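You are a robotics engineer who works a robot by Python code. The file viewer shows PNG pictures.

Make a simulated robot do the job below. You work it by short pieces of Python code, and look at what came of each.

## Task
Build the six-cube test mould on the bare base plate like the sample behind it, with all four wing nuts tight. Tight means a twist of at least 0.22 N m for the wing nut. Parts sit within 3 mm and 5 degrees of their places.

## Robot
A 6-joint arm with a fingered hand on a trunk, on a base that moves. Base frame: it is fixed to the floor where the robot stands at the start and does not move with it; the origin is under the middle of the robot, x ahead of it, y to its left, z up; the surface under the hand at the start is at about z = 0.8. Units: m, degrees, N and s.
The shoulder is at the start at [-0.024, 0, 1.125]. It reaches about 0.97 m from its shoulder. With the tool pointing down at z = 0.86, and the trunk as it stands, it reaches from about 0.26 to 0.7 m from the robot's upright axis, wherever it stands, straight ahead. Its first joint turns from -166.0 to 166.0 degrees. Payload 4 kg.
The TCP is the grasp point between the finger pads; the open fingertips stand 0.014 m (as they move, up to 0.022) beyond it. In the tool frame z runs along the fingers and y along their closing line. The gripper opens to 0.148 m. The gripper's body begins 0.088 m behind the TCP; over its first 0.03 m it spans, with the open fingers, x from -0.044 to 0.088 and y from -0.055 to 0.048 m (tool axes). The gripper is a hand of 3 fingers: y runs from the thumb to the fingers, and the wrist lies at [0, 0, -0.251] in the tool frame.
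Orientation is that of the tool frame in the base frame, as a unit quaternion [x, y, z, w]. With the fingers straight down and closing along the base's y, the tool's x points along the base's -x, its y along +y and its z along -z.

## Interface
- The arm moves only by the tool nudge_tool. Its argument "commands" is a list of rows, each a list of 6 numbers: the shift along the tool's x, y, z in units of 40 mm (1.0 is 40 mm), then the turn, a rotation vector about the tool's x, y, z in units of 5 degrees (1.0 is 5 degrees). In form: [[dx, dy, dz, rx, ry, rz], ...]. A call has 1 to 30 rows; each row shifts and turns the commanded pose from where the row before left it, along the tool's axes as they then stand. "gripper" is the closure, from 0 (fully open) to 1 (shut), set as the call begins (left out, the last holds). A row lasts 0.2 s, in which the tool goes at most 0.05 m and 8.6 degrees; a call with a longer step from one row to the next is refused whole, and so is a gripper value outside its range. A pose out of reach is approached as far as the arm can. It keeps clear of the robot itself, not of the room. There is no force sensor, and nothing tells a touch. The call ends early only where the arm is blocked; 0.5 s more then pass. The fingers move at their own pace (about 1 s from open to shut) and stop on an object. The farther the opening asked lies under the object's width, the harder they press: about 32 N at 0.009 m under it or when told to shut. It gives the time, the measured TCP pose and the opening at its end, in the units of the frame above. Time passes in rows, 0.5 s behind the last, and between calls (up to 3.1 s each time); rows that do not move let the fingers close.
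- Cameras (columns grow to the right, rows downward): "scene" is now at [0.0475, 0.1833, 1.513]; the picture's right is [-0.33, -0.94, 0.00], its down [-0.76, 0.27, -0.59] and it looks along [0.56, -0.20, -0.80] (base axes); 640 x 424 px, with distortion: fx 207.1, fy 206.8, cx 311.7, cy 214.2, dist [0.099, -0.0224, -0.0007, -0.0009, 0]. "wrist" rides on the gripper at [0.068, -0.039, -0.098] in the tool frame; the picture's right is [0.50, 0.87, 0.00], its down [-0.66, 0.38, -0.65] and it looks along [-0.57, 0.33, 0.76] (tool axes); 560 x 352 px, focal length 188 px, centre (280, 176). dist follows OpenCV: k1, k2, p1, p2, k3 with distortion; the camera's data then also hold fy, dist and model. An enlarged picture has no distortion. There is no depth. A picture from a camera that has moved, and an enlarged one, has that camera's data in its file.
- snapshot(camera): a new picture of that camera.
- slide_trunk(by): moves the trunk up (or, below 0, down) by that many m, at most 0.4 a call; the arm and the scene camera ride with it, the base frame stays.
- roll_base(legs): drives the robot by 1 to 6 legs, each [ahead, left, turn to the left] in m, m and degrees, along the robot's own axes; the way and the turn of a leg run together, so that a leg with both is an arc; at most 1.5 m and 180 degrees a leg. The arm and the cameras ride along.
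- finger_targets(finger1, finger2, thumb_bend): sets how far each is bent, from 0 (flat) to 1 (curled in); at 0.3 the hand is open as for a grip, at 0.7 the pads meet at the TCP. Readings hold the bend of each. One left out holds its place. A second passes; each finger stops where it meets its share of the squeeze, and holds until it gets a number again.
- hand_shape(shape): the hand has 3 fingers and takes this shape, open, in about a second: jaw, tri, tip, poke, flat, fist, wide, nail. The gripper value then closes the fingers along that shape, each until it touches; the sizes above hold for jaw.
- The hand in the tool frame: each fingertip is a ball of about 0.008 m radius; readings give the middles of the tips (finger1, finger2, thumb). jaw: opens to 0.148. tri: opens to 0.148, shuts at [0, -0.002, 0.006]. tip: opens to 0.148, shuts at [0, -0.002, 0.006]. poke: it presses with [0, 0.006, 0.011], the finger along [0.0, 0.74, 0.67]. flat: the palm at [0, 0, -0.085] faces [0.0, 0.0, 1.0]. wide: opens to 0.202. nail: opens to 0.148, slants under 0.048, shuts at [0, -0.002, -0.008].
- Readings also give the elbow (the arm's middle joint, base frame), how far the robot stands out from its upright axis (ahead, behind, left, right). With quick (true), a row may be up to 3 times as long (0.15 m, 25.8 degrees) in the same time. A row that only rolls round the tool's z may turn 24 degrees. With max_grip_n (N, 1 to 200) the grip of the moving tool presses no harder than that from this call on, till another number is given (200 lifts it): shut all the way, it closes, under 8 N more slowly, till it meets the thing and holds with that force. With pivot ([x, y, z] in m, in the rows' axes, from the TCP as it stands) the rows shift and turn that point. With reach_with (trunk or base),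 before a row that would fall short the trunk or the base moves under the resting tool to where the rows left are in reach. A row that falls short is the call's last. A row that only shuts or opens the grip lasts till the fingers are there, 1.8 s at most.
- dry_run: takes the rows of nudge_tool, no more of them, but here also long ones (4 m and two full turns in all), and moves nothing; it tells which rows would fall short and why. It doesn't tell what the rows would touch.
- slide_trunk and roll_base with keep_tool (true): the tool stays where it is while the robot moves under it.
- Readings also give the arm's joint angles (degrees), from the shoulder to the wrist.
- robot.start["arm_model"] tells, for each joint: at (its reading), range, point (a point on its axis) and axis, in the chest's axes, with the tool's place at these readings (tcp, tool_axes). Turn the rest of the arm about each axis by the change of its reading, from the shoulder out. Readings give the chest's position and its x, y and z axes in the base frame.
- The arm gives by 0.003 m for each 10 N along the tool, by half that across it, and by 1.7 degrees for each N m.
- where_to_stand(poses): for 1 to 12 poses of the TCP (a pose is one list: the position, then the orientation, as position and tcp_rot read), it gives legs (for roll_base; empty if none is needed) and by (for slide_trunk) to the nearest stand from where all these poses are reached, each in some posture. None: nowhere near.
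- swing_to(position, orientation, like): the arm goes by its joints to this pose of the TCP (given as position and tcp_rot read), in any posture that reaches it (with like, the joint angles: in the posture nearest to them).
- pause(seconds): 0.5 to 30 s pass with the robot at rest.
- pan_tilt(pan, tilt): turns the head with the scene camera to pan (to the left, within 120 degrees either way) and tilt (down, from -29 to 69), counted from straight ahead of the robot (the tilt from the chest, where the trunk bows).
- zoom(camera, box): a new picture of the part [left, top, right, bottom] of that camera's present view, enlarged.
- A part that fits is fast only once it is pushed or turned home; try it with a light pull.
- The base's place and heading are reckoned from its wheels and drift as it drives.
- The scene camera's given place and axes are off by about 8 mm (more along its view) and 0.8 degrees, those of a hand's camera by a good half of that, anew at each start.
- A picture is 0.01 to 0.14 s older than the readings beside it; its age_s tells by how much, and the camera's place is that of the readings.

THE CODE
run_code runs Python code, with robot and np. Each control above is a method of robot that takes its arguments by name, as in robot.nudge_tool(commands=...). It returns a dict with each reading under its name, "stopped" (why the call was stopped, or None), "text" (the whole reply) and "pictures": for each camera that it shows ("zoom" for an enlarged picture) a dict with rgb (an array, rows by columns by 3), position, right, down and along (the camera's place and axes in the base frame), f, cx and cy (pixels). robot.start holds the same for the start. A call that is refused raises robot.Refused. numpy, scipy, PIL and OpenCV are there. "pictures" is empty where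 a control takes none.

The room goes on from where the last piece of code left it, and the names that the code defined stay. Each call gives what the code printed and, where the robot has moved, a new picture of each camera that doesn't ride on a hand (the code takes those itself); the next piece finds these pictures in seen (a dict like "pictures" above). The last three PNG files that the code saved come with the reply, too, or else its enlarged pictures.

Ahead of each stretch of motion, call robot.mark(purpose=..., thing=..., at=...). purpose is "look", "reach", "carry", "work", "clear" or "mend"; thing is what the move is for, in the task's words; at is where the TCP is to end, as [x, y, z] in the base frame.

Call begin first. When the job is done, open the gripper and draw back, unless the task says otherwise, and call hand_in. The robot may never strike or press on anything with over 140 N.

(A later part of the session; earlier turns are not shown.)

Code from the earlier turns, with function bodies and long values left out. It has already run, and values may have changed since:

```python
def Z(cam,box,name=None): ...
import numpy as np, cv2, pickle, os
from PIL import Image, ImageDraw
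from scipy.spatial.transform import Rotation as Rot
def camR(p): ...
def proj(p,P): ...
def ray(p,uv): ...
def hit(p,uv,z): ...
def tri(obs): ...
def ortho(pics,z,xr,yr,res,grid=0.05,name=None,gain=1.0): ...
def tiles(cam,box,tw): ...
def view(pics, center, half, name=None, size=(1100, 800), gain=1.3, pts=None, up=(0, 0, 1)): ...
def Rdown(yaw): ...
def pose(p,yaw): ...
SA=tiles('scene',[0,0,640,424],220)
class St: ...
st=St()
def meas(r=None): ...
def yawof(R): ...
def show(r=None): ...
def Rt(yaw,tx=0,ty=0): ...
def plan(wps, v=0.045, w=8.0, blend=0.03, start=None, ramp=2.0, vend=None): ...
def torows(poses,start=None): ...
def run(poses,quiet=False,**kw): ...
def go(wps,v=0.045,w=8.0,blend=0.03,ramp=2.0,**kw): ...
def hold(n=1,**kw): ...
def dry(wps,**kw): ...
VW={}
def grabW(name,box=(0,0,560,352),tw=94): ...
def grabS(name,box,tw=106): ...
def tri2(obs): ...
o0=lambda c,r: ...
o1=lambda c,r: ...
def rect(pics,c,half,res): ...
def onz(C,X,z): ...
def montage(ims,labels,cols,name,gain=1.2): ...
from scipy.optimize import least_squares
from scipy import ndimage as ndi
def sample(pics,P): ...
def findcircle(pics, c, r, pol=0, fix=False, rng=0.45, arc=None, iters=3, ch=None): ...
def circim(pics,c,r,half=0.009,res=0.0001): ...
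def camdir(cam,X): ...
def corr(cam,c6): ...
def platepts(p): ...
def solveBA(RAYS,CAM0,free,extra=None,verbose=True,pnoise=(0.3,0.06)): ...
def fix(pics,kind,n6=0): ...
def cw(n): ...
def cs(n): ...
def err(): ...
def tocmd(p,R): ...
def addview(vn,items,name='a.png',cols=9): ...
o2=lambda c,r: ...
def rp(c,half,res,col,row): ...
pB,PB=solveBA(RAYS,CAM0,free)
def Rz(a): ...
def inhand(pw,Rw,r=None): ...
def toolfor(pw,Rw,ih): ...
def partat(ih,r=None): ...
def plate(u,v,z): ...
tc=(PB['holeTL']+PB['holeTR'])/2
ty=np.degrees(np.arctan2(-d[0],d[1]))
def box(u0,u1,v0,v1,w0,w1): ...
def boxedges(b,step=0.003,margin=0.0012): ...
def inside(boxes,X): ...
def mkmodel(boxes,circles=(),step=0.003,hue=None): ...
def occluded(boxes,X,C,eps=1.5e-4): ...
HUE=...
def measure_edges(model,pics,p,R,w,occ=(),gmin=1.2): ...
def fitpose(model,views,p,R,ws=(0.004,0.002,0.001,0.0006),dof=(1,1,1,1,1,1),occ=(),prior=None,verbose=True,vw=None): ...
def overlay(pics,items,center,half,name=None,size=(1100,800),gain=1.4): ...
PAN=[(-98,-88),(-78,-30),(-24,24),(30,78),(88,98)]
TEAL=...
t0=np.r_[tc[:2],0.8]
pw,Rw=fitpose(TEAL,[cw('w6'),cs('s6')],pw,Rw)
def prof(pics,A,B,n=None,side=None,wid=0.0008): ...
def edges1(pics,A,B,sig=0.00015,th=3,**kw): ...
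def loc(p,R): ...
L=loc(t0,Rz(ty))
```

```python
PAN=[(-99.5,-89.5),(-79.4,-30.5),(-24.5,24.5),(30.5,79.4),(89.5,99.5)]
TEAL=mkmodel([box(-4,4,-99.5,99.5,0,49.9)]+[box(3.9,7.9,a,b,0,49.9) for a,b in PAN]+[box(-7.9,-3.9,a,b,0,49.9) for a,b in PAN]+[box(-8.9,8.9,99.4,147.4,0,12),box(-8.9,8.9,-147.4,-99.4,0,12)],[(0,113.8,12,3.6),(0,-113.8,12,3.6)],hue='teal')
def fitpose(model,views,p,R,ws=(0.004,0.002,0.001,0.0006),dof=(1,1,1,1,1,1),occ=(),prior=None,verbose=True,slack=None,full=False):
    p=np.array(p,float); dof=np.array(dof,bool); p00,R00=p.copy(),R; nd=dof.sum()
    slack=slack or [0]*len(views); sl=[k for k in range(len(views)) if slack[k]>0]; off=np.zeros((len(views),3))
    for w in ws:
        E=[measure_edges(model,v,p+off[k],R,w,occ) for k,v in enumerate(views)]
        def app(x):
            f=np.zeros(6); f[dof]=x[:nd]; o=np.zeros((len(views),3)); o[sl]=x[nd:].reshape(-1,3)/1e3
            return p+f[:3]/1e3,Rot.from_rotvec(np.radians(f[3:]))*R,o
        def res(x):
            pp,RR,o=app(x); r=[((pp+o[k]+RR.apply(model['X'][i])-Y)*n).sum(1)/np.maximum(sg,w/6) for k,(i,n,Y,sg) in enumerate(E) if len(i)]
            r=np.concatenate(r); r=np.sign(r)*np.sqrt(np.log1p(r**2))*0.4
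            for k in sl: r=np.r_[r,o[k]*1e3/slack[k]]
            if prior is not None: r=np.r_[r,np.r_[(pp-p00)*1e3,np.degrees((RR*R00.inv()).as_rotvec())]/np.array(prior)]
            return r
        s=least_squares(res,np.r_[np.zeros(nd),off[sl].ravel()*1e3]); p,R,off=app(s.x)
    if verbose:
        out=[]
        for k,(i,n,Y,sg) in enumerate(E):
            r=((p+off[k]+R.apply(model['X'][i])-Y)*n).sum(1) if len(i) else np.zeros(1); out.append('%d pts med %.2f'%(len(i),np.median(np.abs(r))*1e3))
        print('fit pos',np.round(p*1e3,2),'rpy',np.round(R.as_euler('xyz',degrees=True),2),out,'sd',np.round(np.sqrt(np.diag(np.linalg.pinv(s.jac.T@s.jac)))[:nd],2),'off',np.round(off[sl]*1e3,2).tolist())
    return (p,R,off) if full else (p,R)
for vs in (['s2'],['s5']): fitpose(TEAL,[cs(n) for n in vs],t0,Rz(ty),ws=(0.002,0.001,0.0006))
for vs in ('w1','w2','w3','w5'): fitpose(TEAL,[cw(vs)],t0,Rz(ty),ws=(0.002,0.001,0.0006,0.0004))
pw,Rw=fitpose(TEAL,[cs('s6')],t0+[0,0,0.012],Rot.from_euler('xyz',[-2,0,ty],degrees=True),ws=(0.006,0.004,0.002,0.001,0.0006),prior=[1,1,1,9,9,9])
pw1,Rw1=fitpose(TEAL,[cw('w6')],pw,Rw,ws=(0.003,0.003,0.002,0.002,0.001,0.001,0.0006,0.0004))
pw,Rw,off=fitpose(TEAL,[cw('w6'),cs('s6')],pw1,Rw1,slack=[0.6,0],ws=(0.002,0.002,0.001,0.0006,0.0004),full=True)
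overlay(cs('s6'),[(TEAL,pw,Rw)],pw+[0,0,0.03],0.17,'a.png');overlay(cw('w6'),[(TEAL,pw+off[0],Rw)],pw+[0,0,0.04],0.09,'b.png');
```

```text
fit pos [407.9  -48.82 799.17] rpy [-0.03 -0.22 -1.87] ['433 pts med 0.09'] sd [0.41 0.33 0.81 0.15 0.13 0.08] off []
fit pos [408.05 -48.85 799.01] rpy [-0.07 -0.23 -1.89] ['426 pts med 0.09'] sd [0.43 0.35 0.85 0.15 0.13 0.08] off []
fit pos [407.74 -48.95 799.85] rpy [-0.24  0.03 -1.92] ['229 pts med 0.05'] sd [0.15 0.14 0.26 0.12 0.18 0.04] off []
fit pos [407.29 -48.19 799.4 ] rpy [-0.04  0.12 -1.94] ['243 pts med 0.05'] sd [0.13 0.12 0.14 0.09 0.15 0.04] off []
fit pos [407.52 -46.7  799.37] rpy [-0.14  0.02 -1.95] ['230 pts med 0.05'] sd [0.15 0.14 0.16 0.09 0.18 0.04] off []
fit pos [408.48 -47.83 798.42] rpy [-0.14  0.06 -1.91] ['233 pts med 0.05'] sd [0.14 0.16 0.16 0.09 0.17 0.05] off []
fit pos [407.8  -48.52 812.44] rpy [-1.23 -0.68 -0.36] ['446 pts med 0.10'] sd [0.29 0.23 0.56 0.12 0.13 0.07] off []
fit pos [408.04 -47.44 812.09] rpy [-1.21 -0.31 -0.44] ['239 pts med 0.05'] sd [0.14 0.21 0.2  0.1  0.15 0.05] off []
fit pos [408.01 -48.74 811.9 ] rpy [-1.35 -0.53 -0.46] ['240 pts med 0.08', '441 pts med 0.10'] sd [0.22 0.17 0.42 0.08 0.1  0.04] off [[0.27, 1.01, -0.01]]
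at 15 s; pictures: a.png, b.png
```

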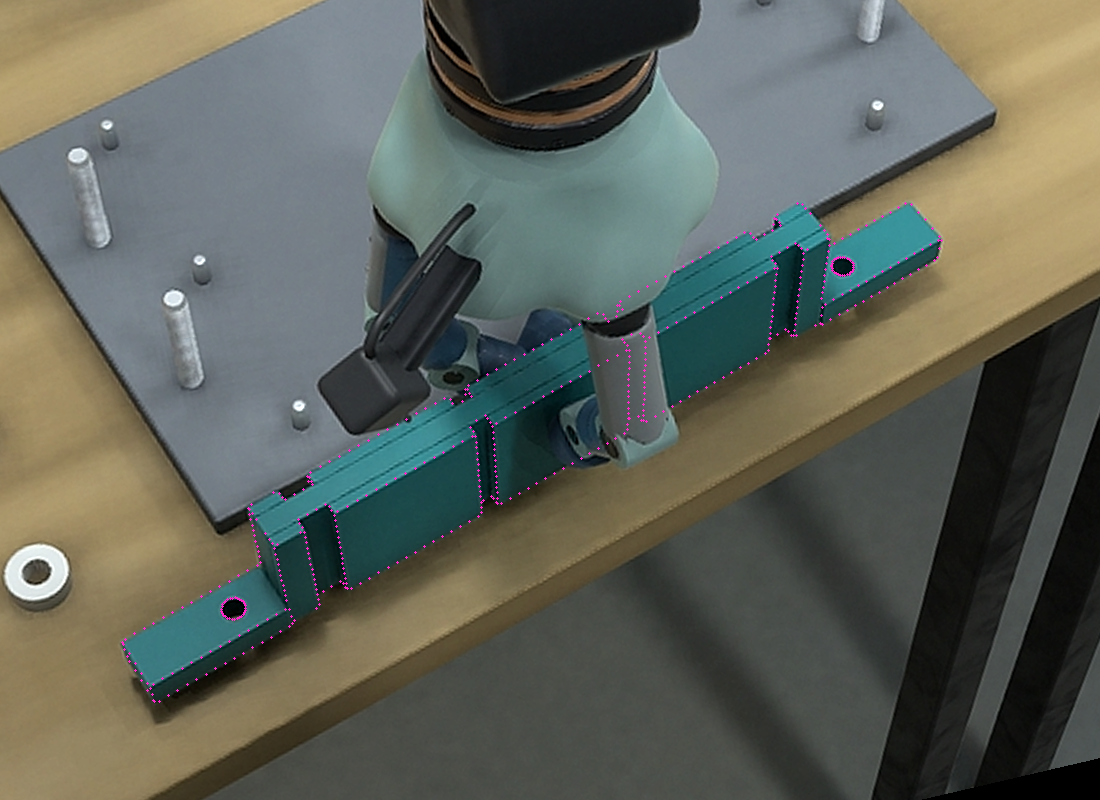

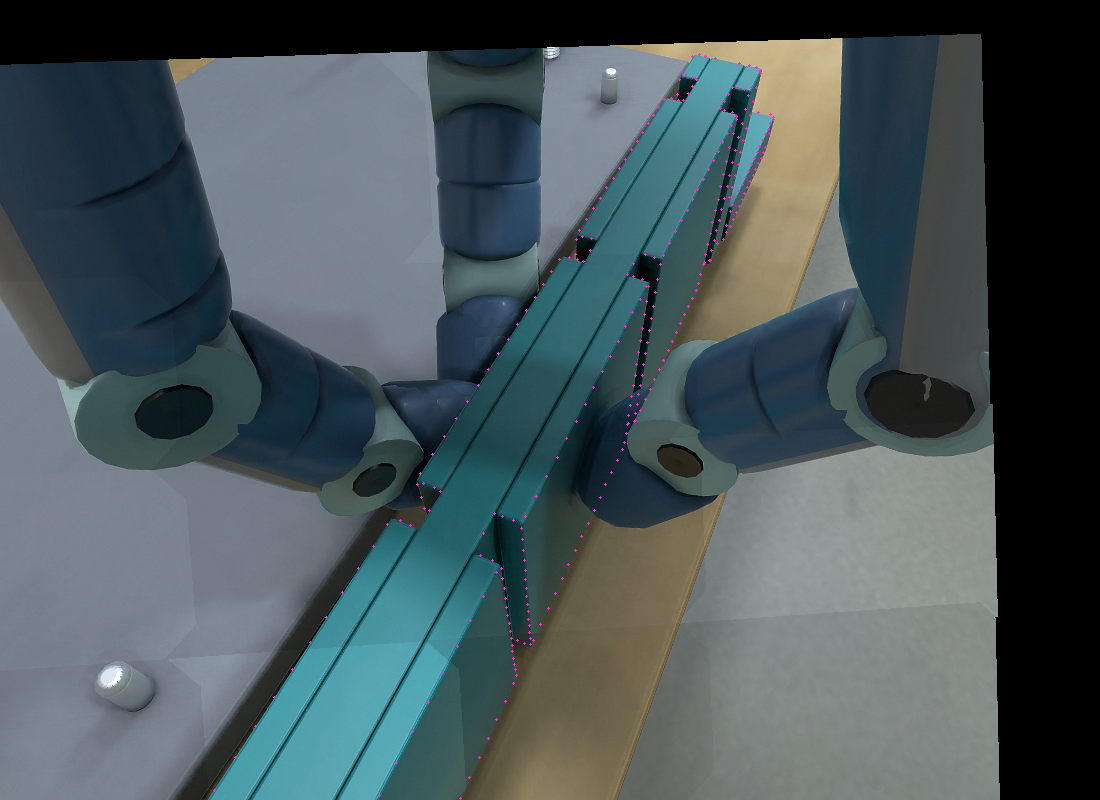

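```python
def inhandc(pw,Rw): return st.cR.inv().apply(np.array(pw)-st.cp),st.cR.inv()*Rw
def partc(ih): return st.cp+st.cR.apply(ih[0]),st.cR*ih[1]
Rw=Rot.from_euler('xyz',[-1.25,-0.4,-0.42],degrees=True)
ih=inhandc(pw,Rw)
pc,Rc=toolfor(plate(0,0,0.826),Rz(pB['yaw']),ih)
robot.mark(purpose="carry",thing="teal middle wall",at=list(map(float,pc-[0,0,0.016])))
go([(st.cp+[0,0,0.068],st.cR),(pc+[0,0,0.054],Rc),(pc,Rc)],v=0.025,blend=0.018)
grabW('w7'); grabS('s7',[280,160,400,260])
pw,Rw=partc(ih)
pw,Rw=fitpose(TEAL,[cs('s7')],pw,Rw,ws=(0.004,0.002,0.001,0.0006),prior=[2,2,2,9,9,9])
pw1,Rw1=fitpose(TEAL,[cw('w7')],pw,Rw,ws=(0.003,0.003,0.002,0.002,0.001,0.001,0.0006,0.0004))
print(plate(0,0,0.826),pB['yaw'])
overlay(cs('s7'),[(TEAL,pw,Rw)],pw+[0,0,0.03],0.17,'a.png');overlay(cw('w7'),[(TEAL,pw1,Rw1)],pw+[0,0,0.04],0.12,'b.png');
```

```text
t 17.9 stop=None pos [ 0.5317 -0.1032  0.8603] yaw -92.51 zax [-0.0052  0.0199 -0.9998] open 0.0179
   meas-cmd mm [-0.7  0.1 -1.4] deg [-0.2  -0.16 -0.18] bend [0.71, 0.71, 0.63] tips [[0.0068, 0.0065, 0.002], [-0.0018, 0.0071, 0.0035], [-0.0009, -0.0192, 0.0055]]
   q [11.1, 41.5, 0.0, 88.9, 3.6, 42.7, -11.1] chest [-0.0536, 0.0007, 1.13] base [0.0034, -0.0033, -0.0]
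fit pos [ 525.32 -103.33  825.61] rpy [-0.84 -0.46 -0.  ] ['492 pts med 0.12'] sd [0.46 0.31 0.66 0.12 0.15 0.09] off []
fit pos [ 526.24 -102.6   824.39] rpy [-0.84 -0.19 -0.1 ] ['280 pts med 0.05'] sd [0.06 0.18 0.19 0.1  0.09 0.03] off []
[ 0.52644426 -0.10253935  0.826     ] -0.8998206009093264
at 18 s; pictures: scene, a.png, b.png
```

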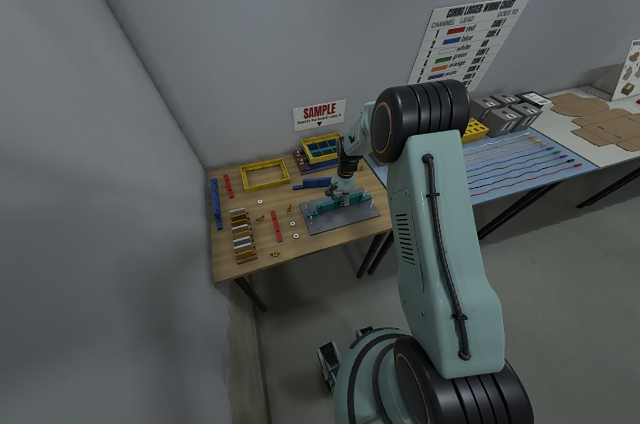

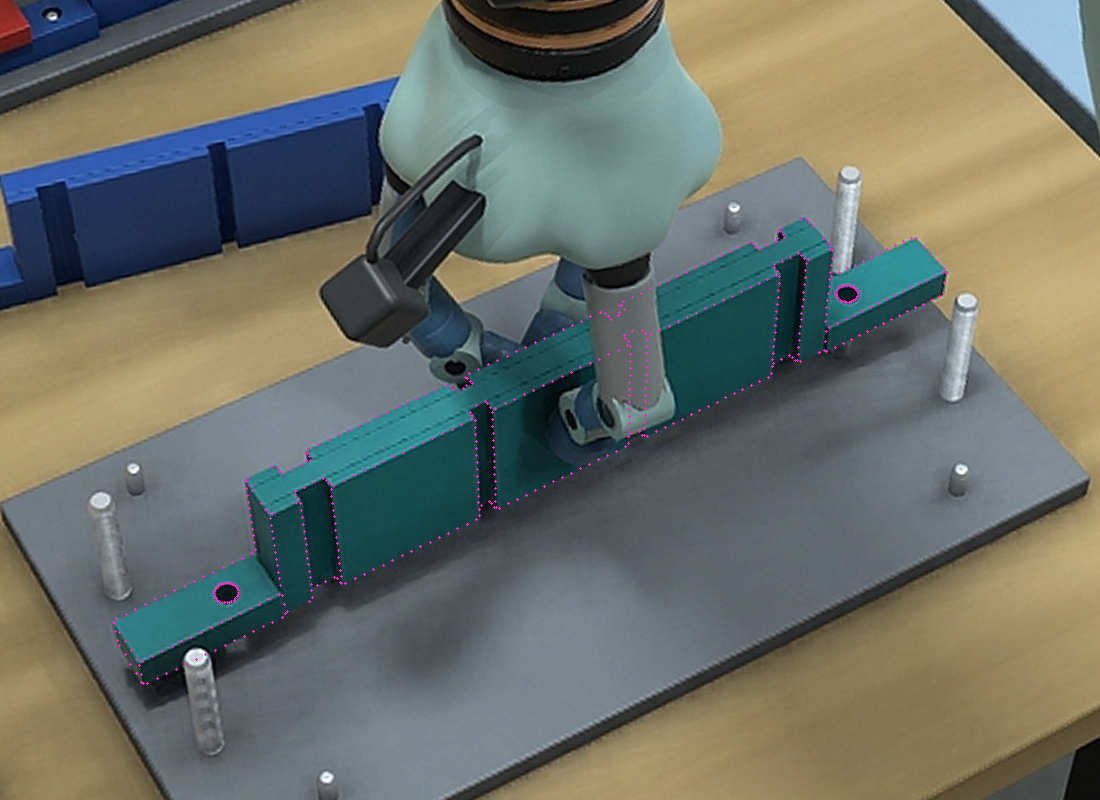

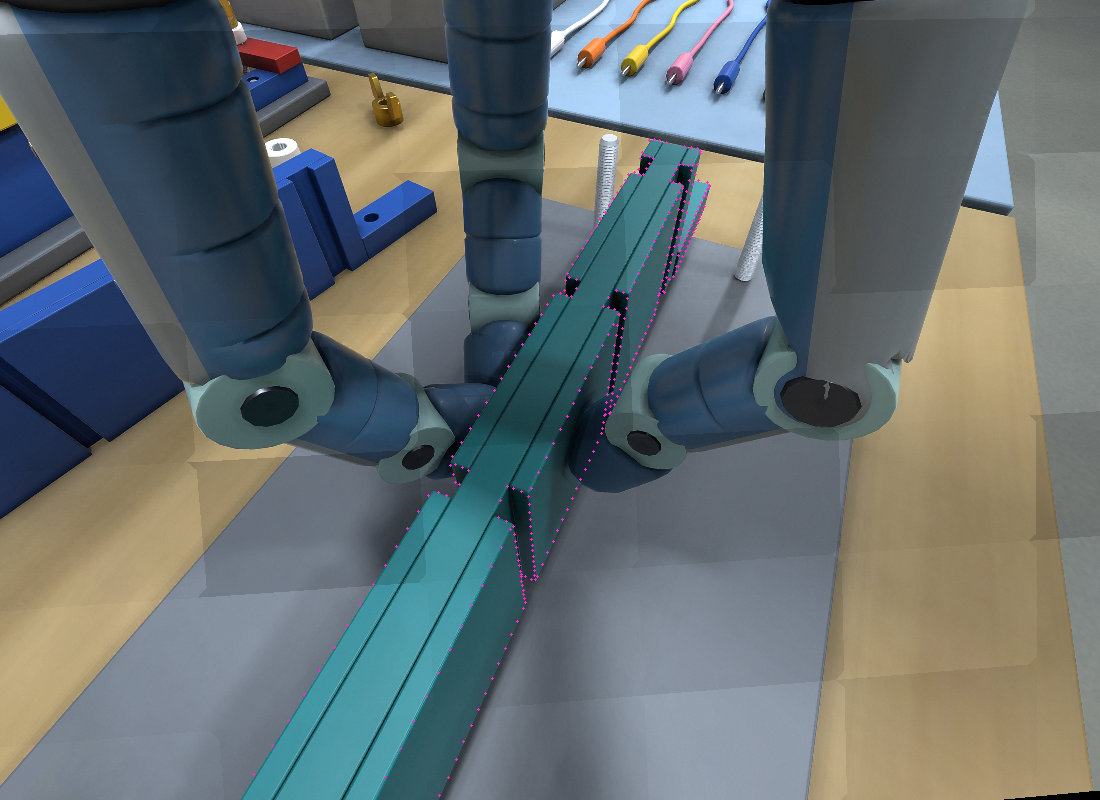

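```python
def featspec(k): return (0.003,1) if k[:4]=='stud' else (0.0018,1) if k[0]=='d' else (0.0036,-1) if k[:4]=='hole' else (0.005,-1) if k[:3]=='bar' else (0.0045,-1)
def shiftcam(pics,x):
    M=camR(pics[0])@Rot.from_rotvec(np.radians(x[3:6])).as_matrix().T; C=pics[0]['position']+np.array(x[:3])/1e3
    return [dict(p,position=C,right=M[0],down=M[1],along=M[2]) for p in pics]
def reloc(pics,keys,prior=(0.7,0.06),name=None,P=None,verbose=True):
    P=P or PB; obs=[];ims=[];lb=[]
    for k in keys:
        r,pol=featspec(k); c,rr,e,E=findcircle(pics,P[k],r,pol,rng=0.8)
        good=abs(rr/r-1)<0.15 and e<0.13
        ims.append(circim(pics,c,rr,0.007)); lb.append('%s %s'%(k,'ok' if good else 'BAD'))
        if good: obs.append((k,camdir(pics[0],c),np.round((c-P[k])[:2]*1e3,2)))
    def res(x):
        q=shiftcam(pics[:1],x)[0]; r=[np.cross(camR(q)@(P[k]-q['position']),d)*1e3/(0.25 if k[0]=='d' else 0.12) for k,d,_ in obs]
        return np.r_[np.concatenate(r) if r else [],x/np.repeat(prior,3)]
    s=least_squares(res,np.zeros(6),loss='soft_l1',f_scale=2)
    if verbose: print('reloc',np.round(s.x,2),'cost %.1f'%s.cost,{k:o.tolist() for k,d,o in obs})
    if name: montage(ims,lb,9,name)
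    return shiftcam(pics,s.x)
S=reloc(cs('s7'),['studLN','studLF','studRN','studRF','dLN','dLF','dRN','dRF','wash1','wash2'],name='a.png')
pw,Rw,off=fitpose(TEAL,[cw('w7'),S],pw1,Rw1,slack=[0.7,0],ws=(0.002,0.002,0.001,0.0006,0.0004),full=True)
for s in(1,-1):
    h=pw+Rw.apply([0,s*0.1138,0]); print(np.round((h-PB['dLM' if s>0 else 'dRM'])*1e3,2))
```

```text
reloc [-0.07  0.02 -0.07  0.01 -0.    0.01] cost 0.9 {'studLN': [0.07, -0.17], 'studLF': [0.15, -0.14], 'studRN': [0.13, -0.19], 'studRF': [0.14, -0.2], 'dLN': [0.07, -0.19], 'dLF': [-0.05, -0.27], 'dRN': [0.04, -0.3], 'dRF': [0.01, -0.33], 'wash1': [0.15, -0.16], 'wash2': [0.11, -0.12]}
fit pos [ 525.76 -103.57  824.64] rpy [-0.94 -0.22 -0.1 ] ['278 pts med 0.06', '496 pts med 0.12'] sd [0.27 0.18 0.38 0.06 0.07 0.03] off [[0.52, 0.84, -0.33]]
[-2.26 -1.    1.97]
[ 0.89 -1.06  5.7 ]
at 18 s; pictures: a.png
```

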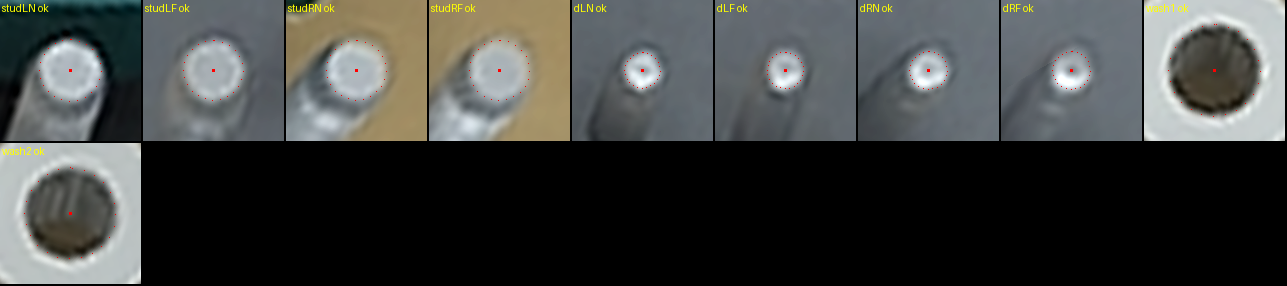

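```python
ih=inhandc(pw,Rot.from_euler('xyz',[-0.87,-0.2,-0.08],degrees=True))
T=lambda z: toolfor(plate(0,0,z),Rz(pB['yaw']),ih)
run([T(0.8245),T(0.824),T(0.822),T(0.8195),T(0.817),T(0.815)])
grabW('w8',(150,0,450,260)); grabS('s8',[280,160,400,260])
pw,Rw=partc(ih)
pw,Rw,off=fitpose(TEAL,[cw('w8'),cs('s8')],pw,Rw,slack=[0.7,0],ws=(0.004,0.003,0.002,0.002,0.001,0.0006,0.0004),full=True)
for s in(1,-1):
    h=pw+Rw.apply([0,s*0.1138,0]); print(np.round((h-PB['dLM' if s>0 else 'dRM'])*1e3,2))
overlay(cs('s8'),[(TEAL,pw,Rw)],pw+[0,0,0.03],0.17,'a.png');
```

```text
t 19.8 stop=None pos [ 0.5337 -0.103   0.8514] yaw -92.98 zax [-0.013   0.0428 -0.999 ] open 0.0177
   meas-cmd mm [ 0.5 -0.  -0.6] deg [0.24 0.11 0.15] bend [0.71, 0.71, 0.63] tips [[0.0068, 0.0065, 0.002], [-0.0018, 0.0071, 0.0035], [-0.0009, -0.0192, 0.0055]]
   q [11.5, 42.9, 0.0, 87.8, 5.3, 43.0, -12.3] chest [-0.0534, 0.0007, 1.13] base [0.0034, -0.0033, -0.0]
fit pos [ 526.83 -103.05  815.79] rpy [ 0.37 -0.02 -0.99] ['279 pts med 0.05', '501 pts med 0.12'] sd [0.27 0.18 0.38 0.06 0.08 0.03] off [[1.17, 1.95, -0.39]]
[ 0.56 -0.48 -4.29]
[ 0.21 -0.54 -5.75]
at 20 s; pictures: scene, a.png
```

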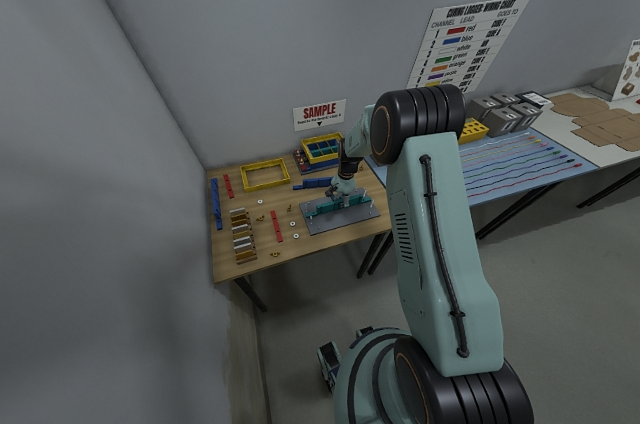

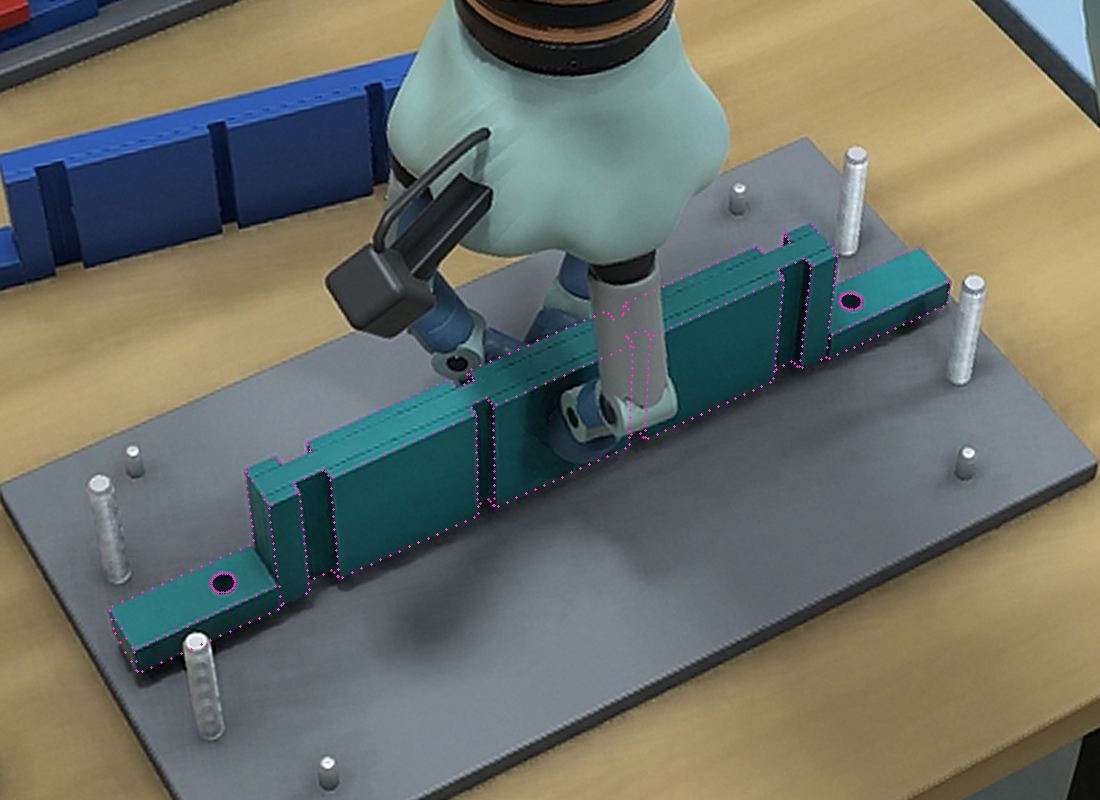

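```python
run([T(0.813),T(0.811),T(0.809),T(0.8080)])
grabW('w9',(150,0,450,260)); grabS('s9',[280,160,400,260])
pw,Rw,off=fitpose(TEAL,[cw('w9'),cs('s9')],plate(0,0,0.81),Rz(pB['yaw']),slack=[0.7,0],ws=(0.003,0.002,0.002,0.001,0.0006,0.0004),full=True)
overlay(cs('s9'),[],pw+[0,0,0.03],0.17,'a.png');
```

```text
t 20.9 stop=None pos [ 0.5321 -0.1032  0.8438] yaw -92.99 zax [-0.0103  0.0399 -0.9992] open 0.0177
   meas-cmd mm [-1.1 -0.2 -1.2] deg [ 0.07 -0.04  0.15] bend [0.71, 0.71, 0.63] tips [[0.0068, 0.0065, 0.002], [-0.0018, 0.0071, 0.0035], [-0.0009, -0.0192, 0.0055]]
   q [11.5, 43.6, 0.0, 87.9, 5.4, 42.3, -12.4] chest [-0.0533, 0.0007, 1.1301] base [0.0034, -0.0033, -0.0]
fit pos [ 526.75 -103.04  809.64] rpy [ 0.01 -0.24 -1.01] ['291 pts med 0.06', '469 pts med 0.14'] sd [0.28 0.19 0.4  0.06 0.07 0.03] off [[-0.09, 1.77, -0.46]]
at 21 s; pictures: scene, a.png
```

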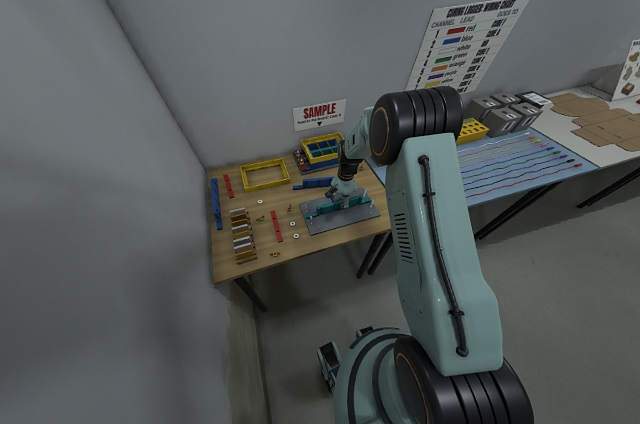

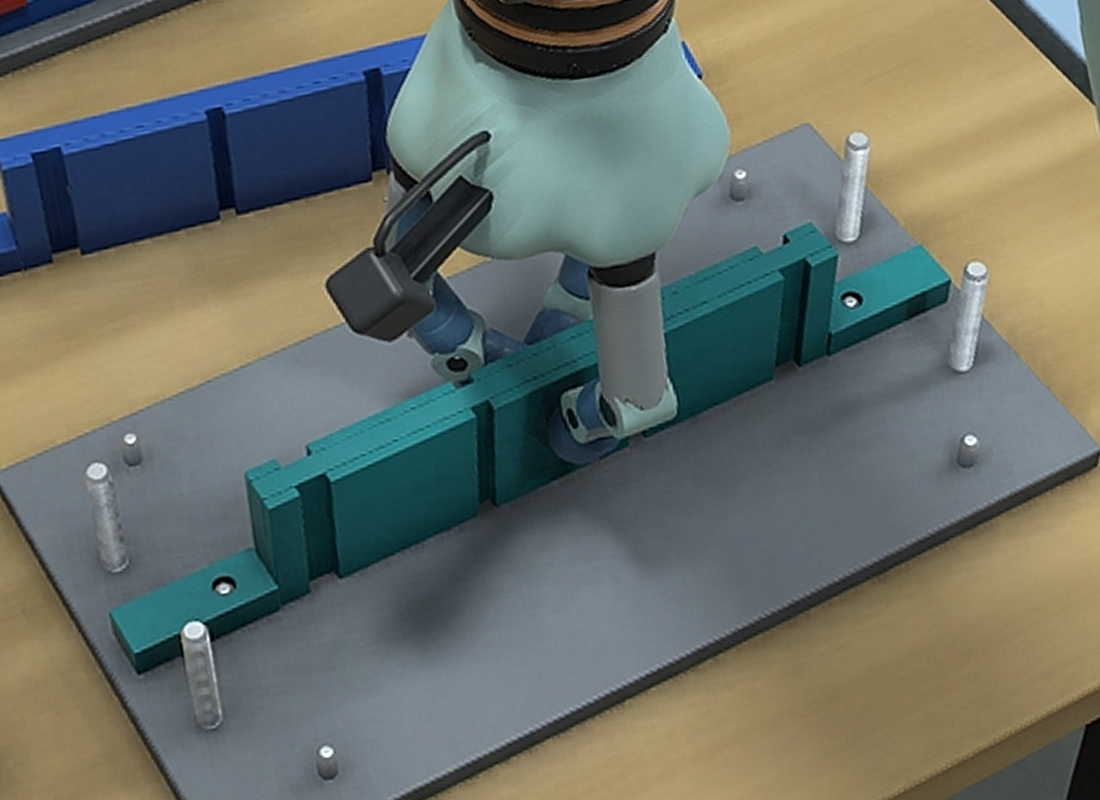

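```python
AM=robot.start['arm_model']
def fk(q,chest,axes):
    p=np.array(AM['tcp']); R=Rot.from_matrix(np.array(AM['tool_axes']).T); pts=[np.array(x,float) for x in AM['point']]
    for i in range(6,-1,-1):
        a=np.array(AM['axis'][i])
        if np.linalg.norm(a)<0.5: continue
        Q=Rot.from_rotvec(a/np.linalg.norm(a)*np.radians(q[i]-AM['at'][i])); o=np.array(AM['point'][i])
        p=o+Q.apply(p-o); R=Q*R
        for j in range(i+1,7): pts[j]=o+Q.apply(pts[j]-o)
    A=Rot.from_matrix(np.array(axes).T)
    return np.array(chest)+A.apply(p),A*R,[np.array(chest)+A.apply(x) for x in pts]
def ik(p,R,chest,axes,q0):
    idx=[0,1,3,4,5,6]
    def f(x):
        q=np.zeros(7);q[idx]=x; pp,RR,_=fk(q,chest,axes); return np.r_[(pp-p)*1e3,np.degrees((RR*R.inv()).as_rotvec())*5]
    s=least_squares(f,np.array(q0,float)[idx]); q=np.zeros(7);q[idx]=s.x; return q,np.linalg.norm(s.fun)
ch=np.array(robot.start['chest position']);ax=robot.start['chest axes']
print(fk(st.r['joint angles'],ch,ax)[0],meas()[0])
def test(base,poses):
    c=ch+[base[0],base[1],0]
    for k,(p,R) in poses.items():
        az=np.degrees(np.arctan2(p[1]-c[1],p[0]-c[0]-0.03)); q,e=ik(np.array(p),R,c,ax,[-az,30,0,100,0,40,az-yawof(R)-90 if yawof(R)<100 else az-yawof(R)+270])
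        print('%-8s'%k,np.round(q),'err %.1f'%e,'r %.3f'%np.hypot(p[0]-base[0],p[1]-base[1]))
PS={'blueA':((0.69,-0.095,0.84),Rt(-101)),'blueB':((0.74,0.385,0.84),Rt(-180,20)),'near':((0.46,-0.10,0.85),Rt(-90,20)),'near0':((0.46,-0.10,0.93),Rt(-90)),
'frame':((0.77,0.15,0.83),Rt(-90)),'bar2':((0.825,0.326,0.813),Rt(0)),'bar2up':((0.825,0.326,0.86),Rt(0)),'nut4':((0.725,-0.32,0.82),Rt(0)),'nut1':((0.41,0.2,0.82),Rt(-90)),'wash1':((0.46,0.108,0.815),Rt(-90)),
'stud':((0.495,0.033,0.84),Rt(-90)),'studup':((0.495,0.033,0.93),Rt(-90)),'rack':((0.44,0.31,0.85),Rt(-90))}
test((0.2,0.0),PS)
print(Rt(-180,20).apply([0,0,1]))
SAc=fix(SA,'s')
a=ortho(SAc,0.0,(-0.1,0.8),(0.3,0.6),0.001,grid=0.05,gain=2.5); b=ortho(cs('s1'),0.8,(0.3,1.2),(0.2,0.5),0.001,grid=0.05,gain=1.6); c=ortho(cw('w0'),0.8,(0.3,1.2),(0.2,0.5),0.001,grid=0.05,gain=1.6)
Image.fromarray(np.hstack([x[:900,:300] for x in(a,b,c)])).save('a.png')
```

```text
[ 0.53158603 -0.10371523  0.84483381] [ 0.5321 -0.1032  0.8438]
blueA    [10. 39.  0. 99.  2. 34. -1.] err 0.0 r 0.499
blueB    [-28.  55.   0.  68.  21.  43. 103.] err 0.0 r 0.663
near     [ 15.  28.   0. 128.  -5.  36. -10.] err 0.0 r 0.279
near0    [ 20.   6.   0. 142.   6.  24. -26.] err 0.0 r 0.279
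frame    [-14.  51.   0.  76.  -3.  46.  16.] err 0.0 r 0.589
bar2     [-27.  82.   0.  12.  -3.  78. -63.] err 4.2 r 0.705
bar2up   [-27.  79.   0.  12.  -3.  82. -63.] err 2.4 r 0.705
nut4     [  30.   56.    0.   68.    5.   50. -123.] err 0.0 r 0.615
nut1     [-40.  29.   0. 141. -47.   7.  87.] err 0.0 r 0.290
wash1    [-20.  28.   0. 141. -40.   4.  60.] err 0.0 r 0.282
stud     [ -6.  24.   0. 139.  -5.  10.  10.] err 0.0 r 0.297
studup   [ -6.   8.   0. 139.  -2.  26.   8.] err 0.0 r 0.297
rack     [-49.  30.   0. 124. -16.  22.  64.] err 0.0 r 0.392
[-4.18853874e-17  3.42020143e-01 -9.39692621e-01]
at 21 s; pictures: a.png
```

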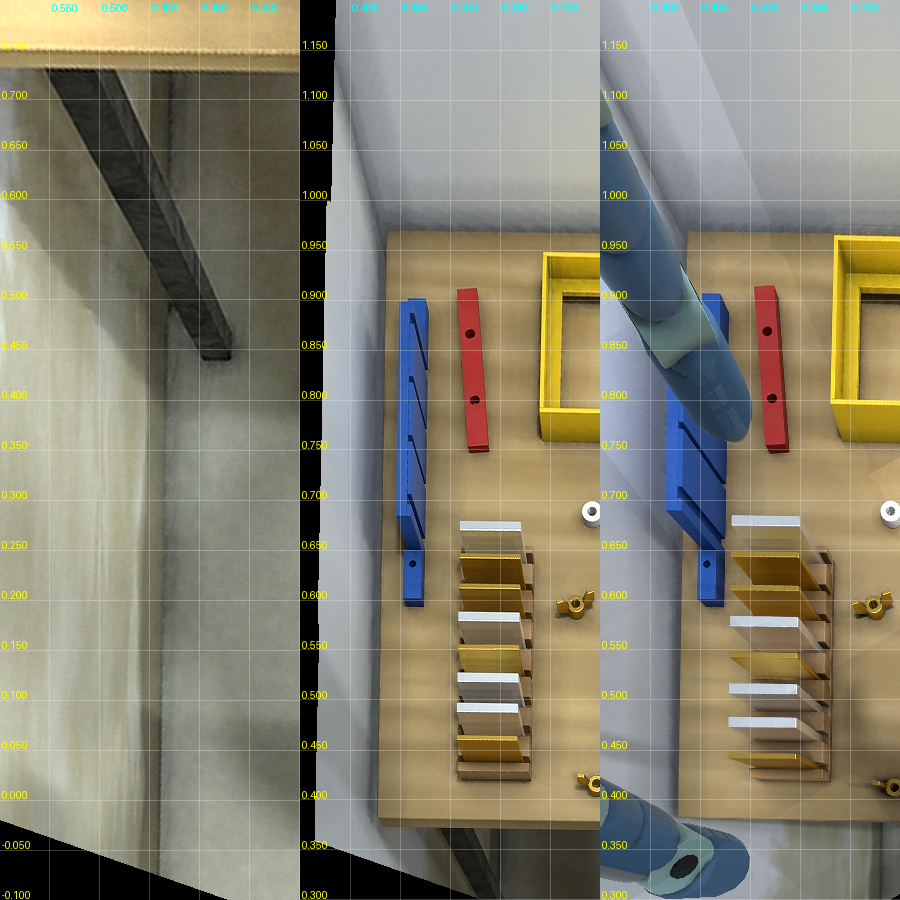

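```python
def toolplane(vn,x0,yr=(-0.11,0.02),zr=(-0.11,0.03),res=0.0003,grid=0.01):
    p,R=meas(VW[vn]['r']); ys=np.arange(yr[0],yr[1],res); zs=np.arange(zr[0],zr[1],res)
    Zz,Y=np.meshgrid(zs,ys,indexing='ij'); P=np.stack([np.full_like(Y,x0),Y,Zz],-1)
    im=sample(cw(vn),p+R.apply(P.reshape(-1,3)).reshape(P.shape)); I=Image.fromarray(np.clip(im*1.7,0,255).astype(np.uint8)); d=ImageDraw.Draw(I,'RGBA')
    for y in np.arange(yr[0],yr[1],grid): c=(y-yr[0])/res; d.line([(c,0),(c,I.height)],fill=(255,255,255,50)); d.text((c+1,1),'%d'%round(y*1e3),fill=(255,255,0))
    for z in np.arange(zr[0],zr[1],grid): c=(z-zr[0])/res; d.line([(0,c),(I.width,c)],fill=(255,255,255,50)); d.text((1,c+1),'%d'%round(z*1e3),fill=(0,255,255))
    t=VW[vn]['r']['fingertips'][2]; c=((t[1]-yr[0])/res,(t[2]-zr[0])/res); k=0.008/res; d.ellipse([c[0]-k,c[1]-k,c[0]+k,c[1]+k],outline=(255,0,0))
    return np.array(I)
montage([toolplane(n,0.0) for n in('w0','w1','w2','w3','w4')],['0.3','0.5','0.54','0.62','0.7'],3,'a.png',1)
```

```text
at 21 s; pictures: a.png
```

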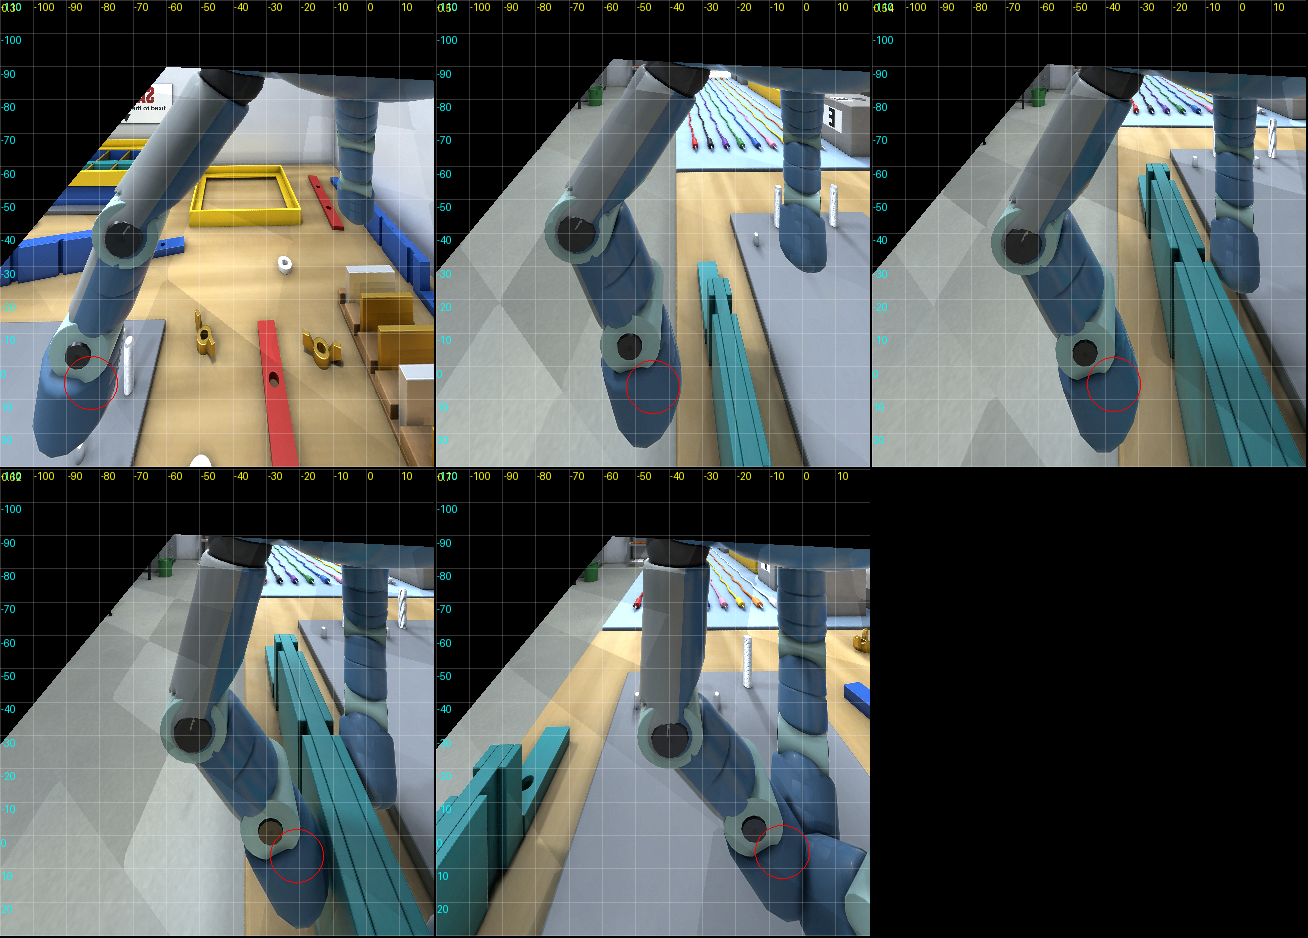

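```python
robot.mark(purpose="clear",thing="teal middle wall",at=[0.533,-0.112,0.92])
ps=[(st.cp+[0,0,0.001],st.cR)]*3+plan([(st.cp+[0,0,0.04],st.cR),((0.534,-0.114,0.92),Rt(-101.4))],v=0.035,blend=0.01,start=(st.cp+[0,0,0.001],st.cR))
run(ps,gripper=0.5)
grabW('w10'); grabS('s10',[195,115,405,295])
before=st.r
robot.mark(purpose="reach",thing="blue side wall",at=[0.684,-0.094,0.92])
r=robot.roll_base(legs=[[0.15,0.02,0]]); st.r=r; print(r['text'])
```

```text
t 24.3 stop=None pos [ 0.5344 -0.1144  0.9201] yaw -101.52 zax [ 0.  0. -1.] open 0.0742
   meas-cmd mm [ 0.4 -0.4  0.1] deg [ 0.    0.   -0.12] bend [0.5, 0.5, 0.5] tips [[0.0383, 0.0225, 0.0048], [-0.0383, 0.0231, 0.0054], [-0.0004, -0.0451, 0.0056]]
   q [11.8, 36.2, 0.0, 87.7, 2.0, 48.7, -1.6] chest [-0.0544, -0.0002, 1.1287] base [0.0034, -0.0033, -0.0]
time_s: 26.1
position: [0.6838, -0.0976, 0.9192]
tcp_rot: [0.776, 0.631, 0.0, -0.001]
opening: 0.0742
shape: jaw
bend: [0.5, 0.5, 0.5]
fingertips: [[0.0383, 0.0225, 0.0048], [-0.0383, 0.0231, 0.0054], [-0.0004, -0.0451, 0.0056]]
joint angles: [11.8, 36.1, 0.0, 87.8, 2.0, 48.6, -1.6]
elbow: [0.4049, -0.0332, 1.3721]
trunk travel left (down, up): [-0.275, 0.042]
robot x, y, heading: [0.1495, 0.0221, -0.1]
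stands out: [0.593, 0.277, 0.353, 0.26]
chest position: [0.0956, 0.0204, 1.1287]
chest axes: [[0.9911, -0.0039, -0.1328], [0.004, 1.0, 0.0], [0.1328, -0.0005, 0.9911]]
head pan, tilt: [-19.5, 53.5]
at 26 s; pictures: scene, 575_zoom.png, 576_zoom.png, 577_zoom.png
```

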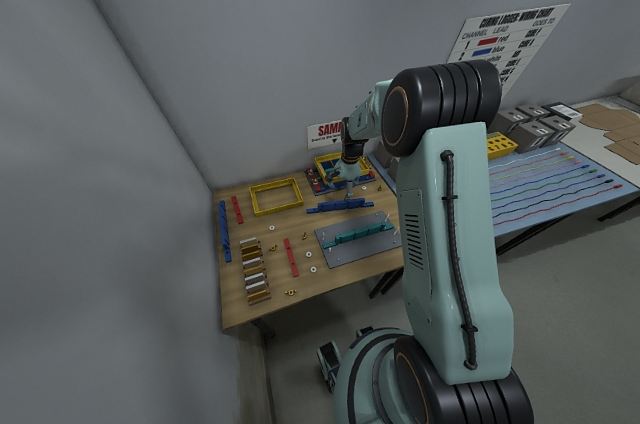

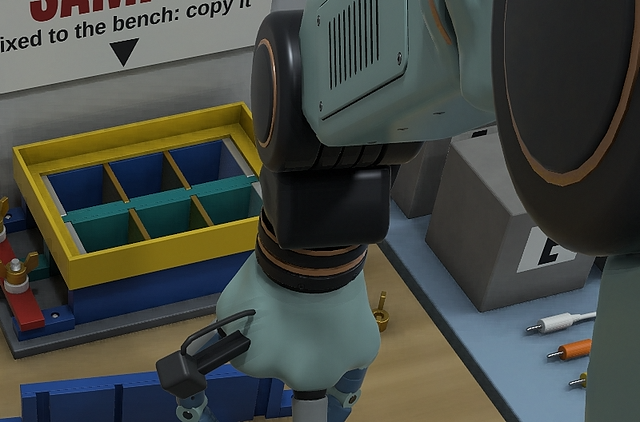

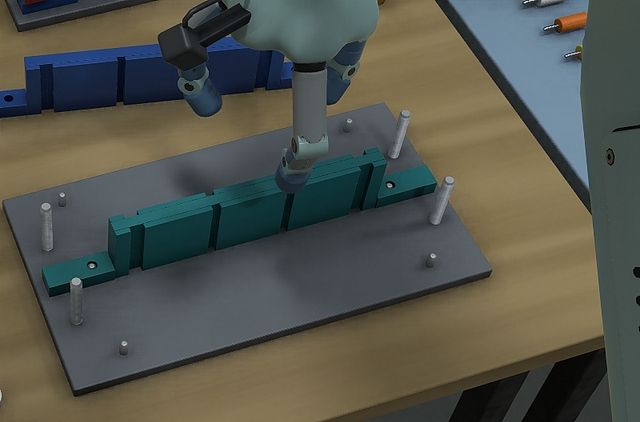

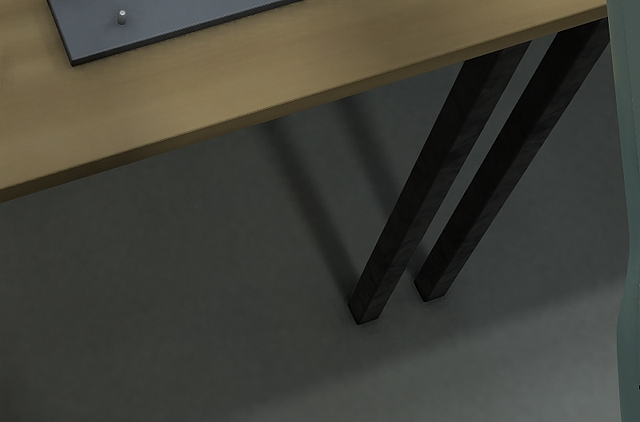

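```python
grabW('w11'); grabS('s11',[205,135,415,335])
Image.fromarray(robot.snapshot(camera='wrist')['pictures']['wrist']['rgb']).save('c.png')
ortho(cs('s11'),0.812,(0.36,1.0),(-0.38,0.45),0.0007,name='a.png',gain=1.4)
ortho(cw('w11'),0.812,(0.45,1.0),(-0.38,0.2),0.0005,name='b.png',gain=1.4);
```

```text
at 26 s; pictures: c.png, a.png, b.png
```

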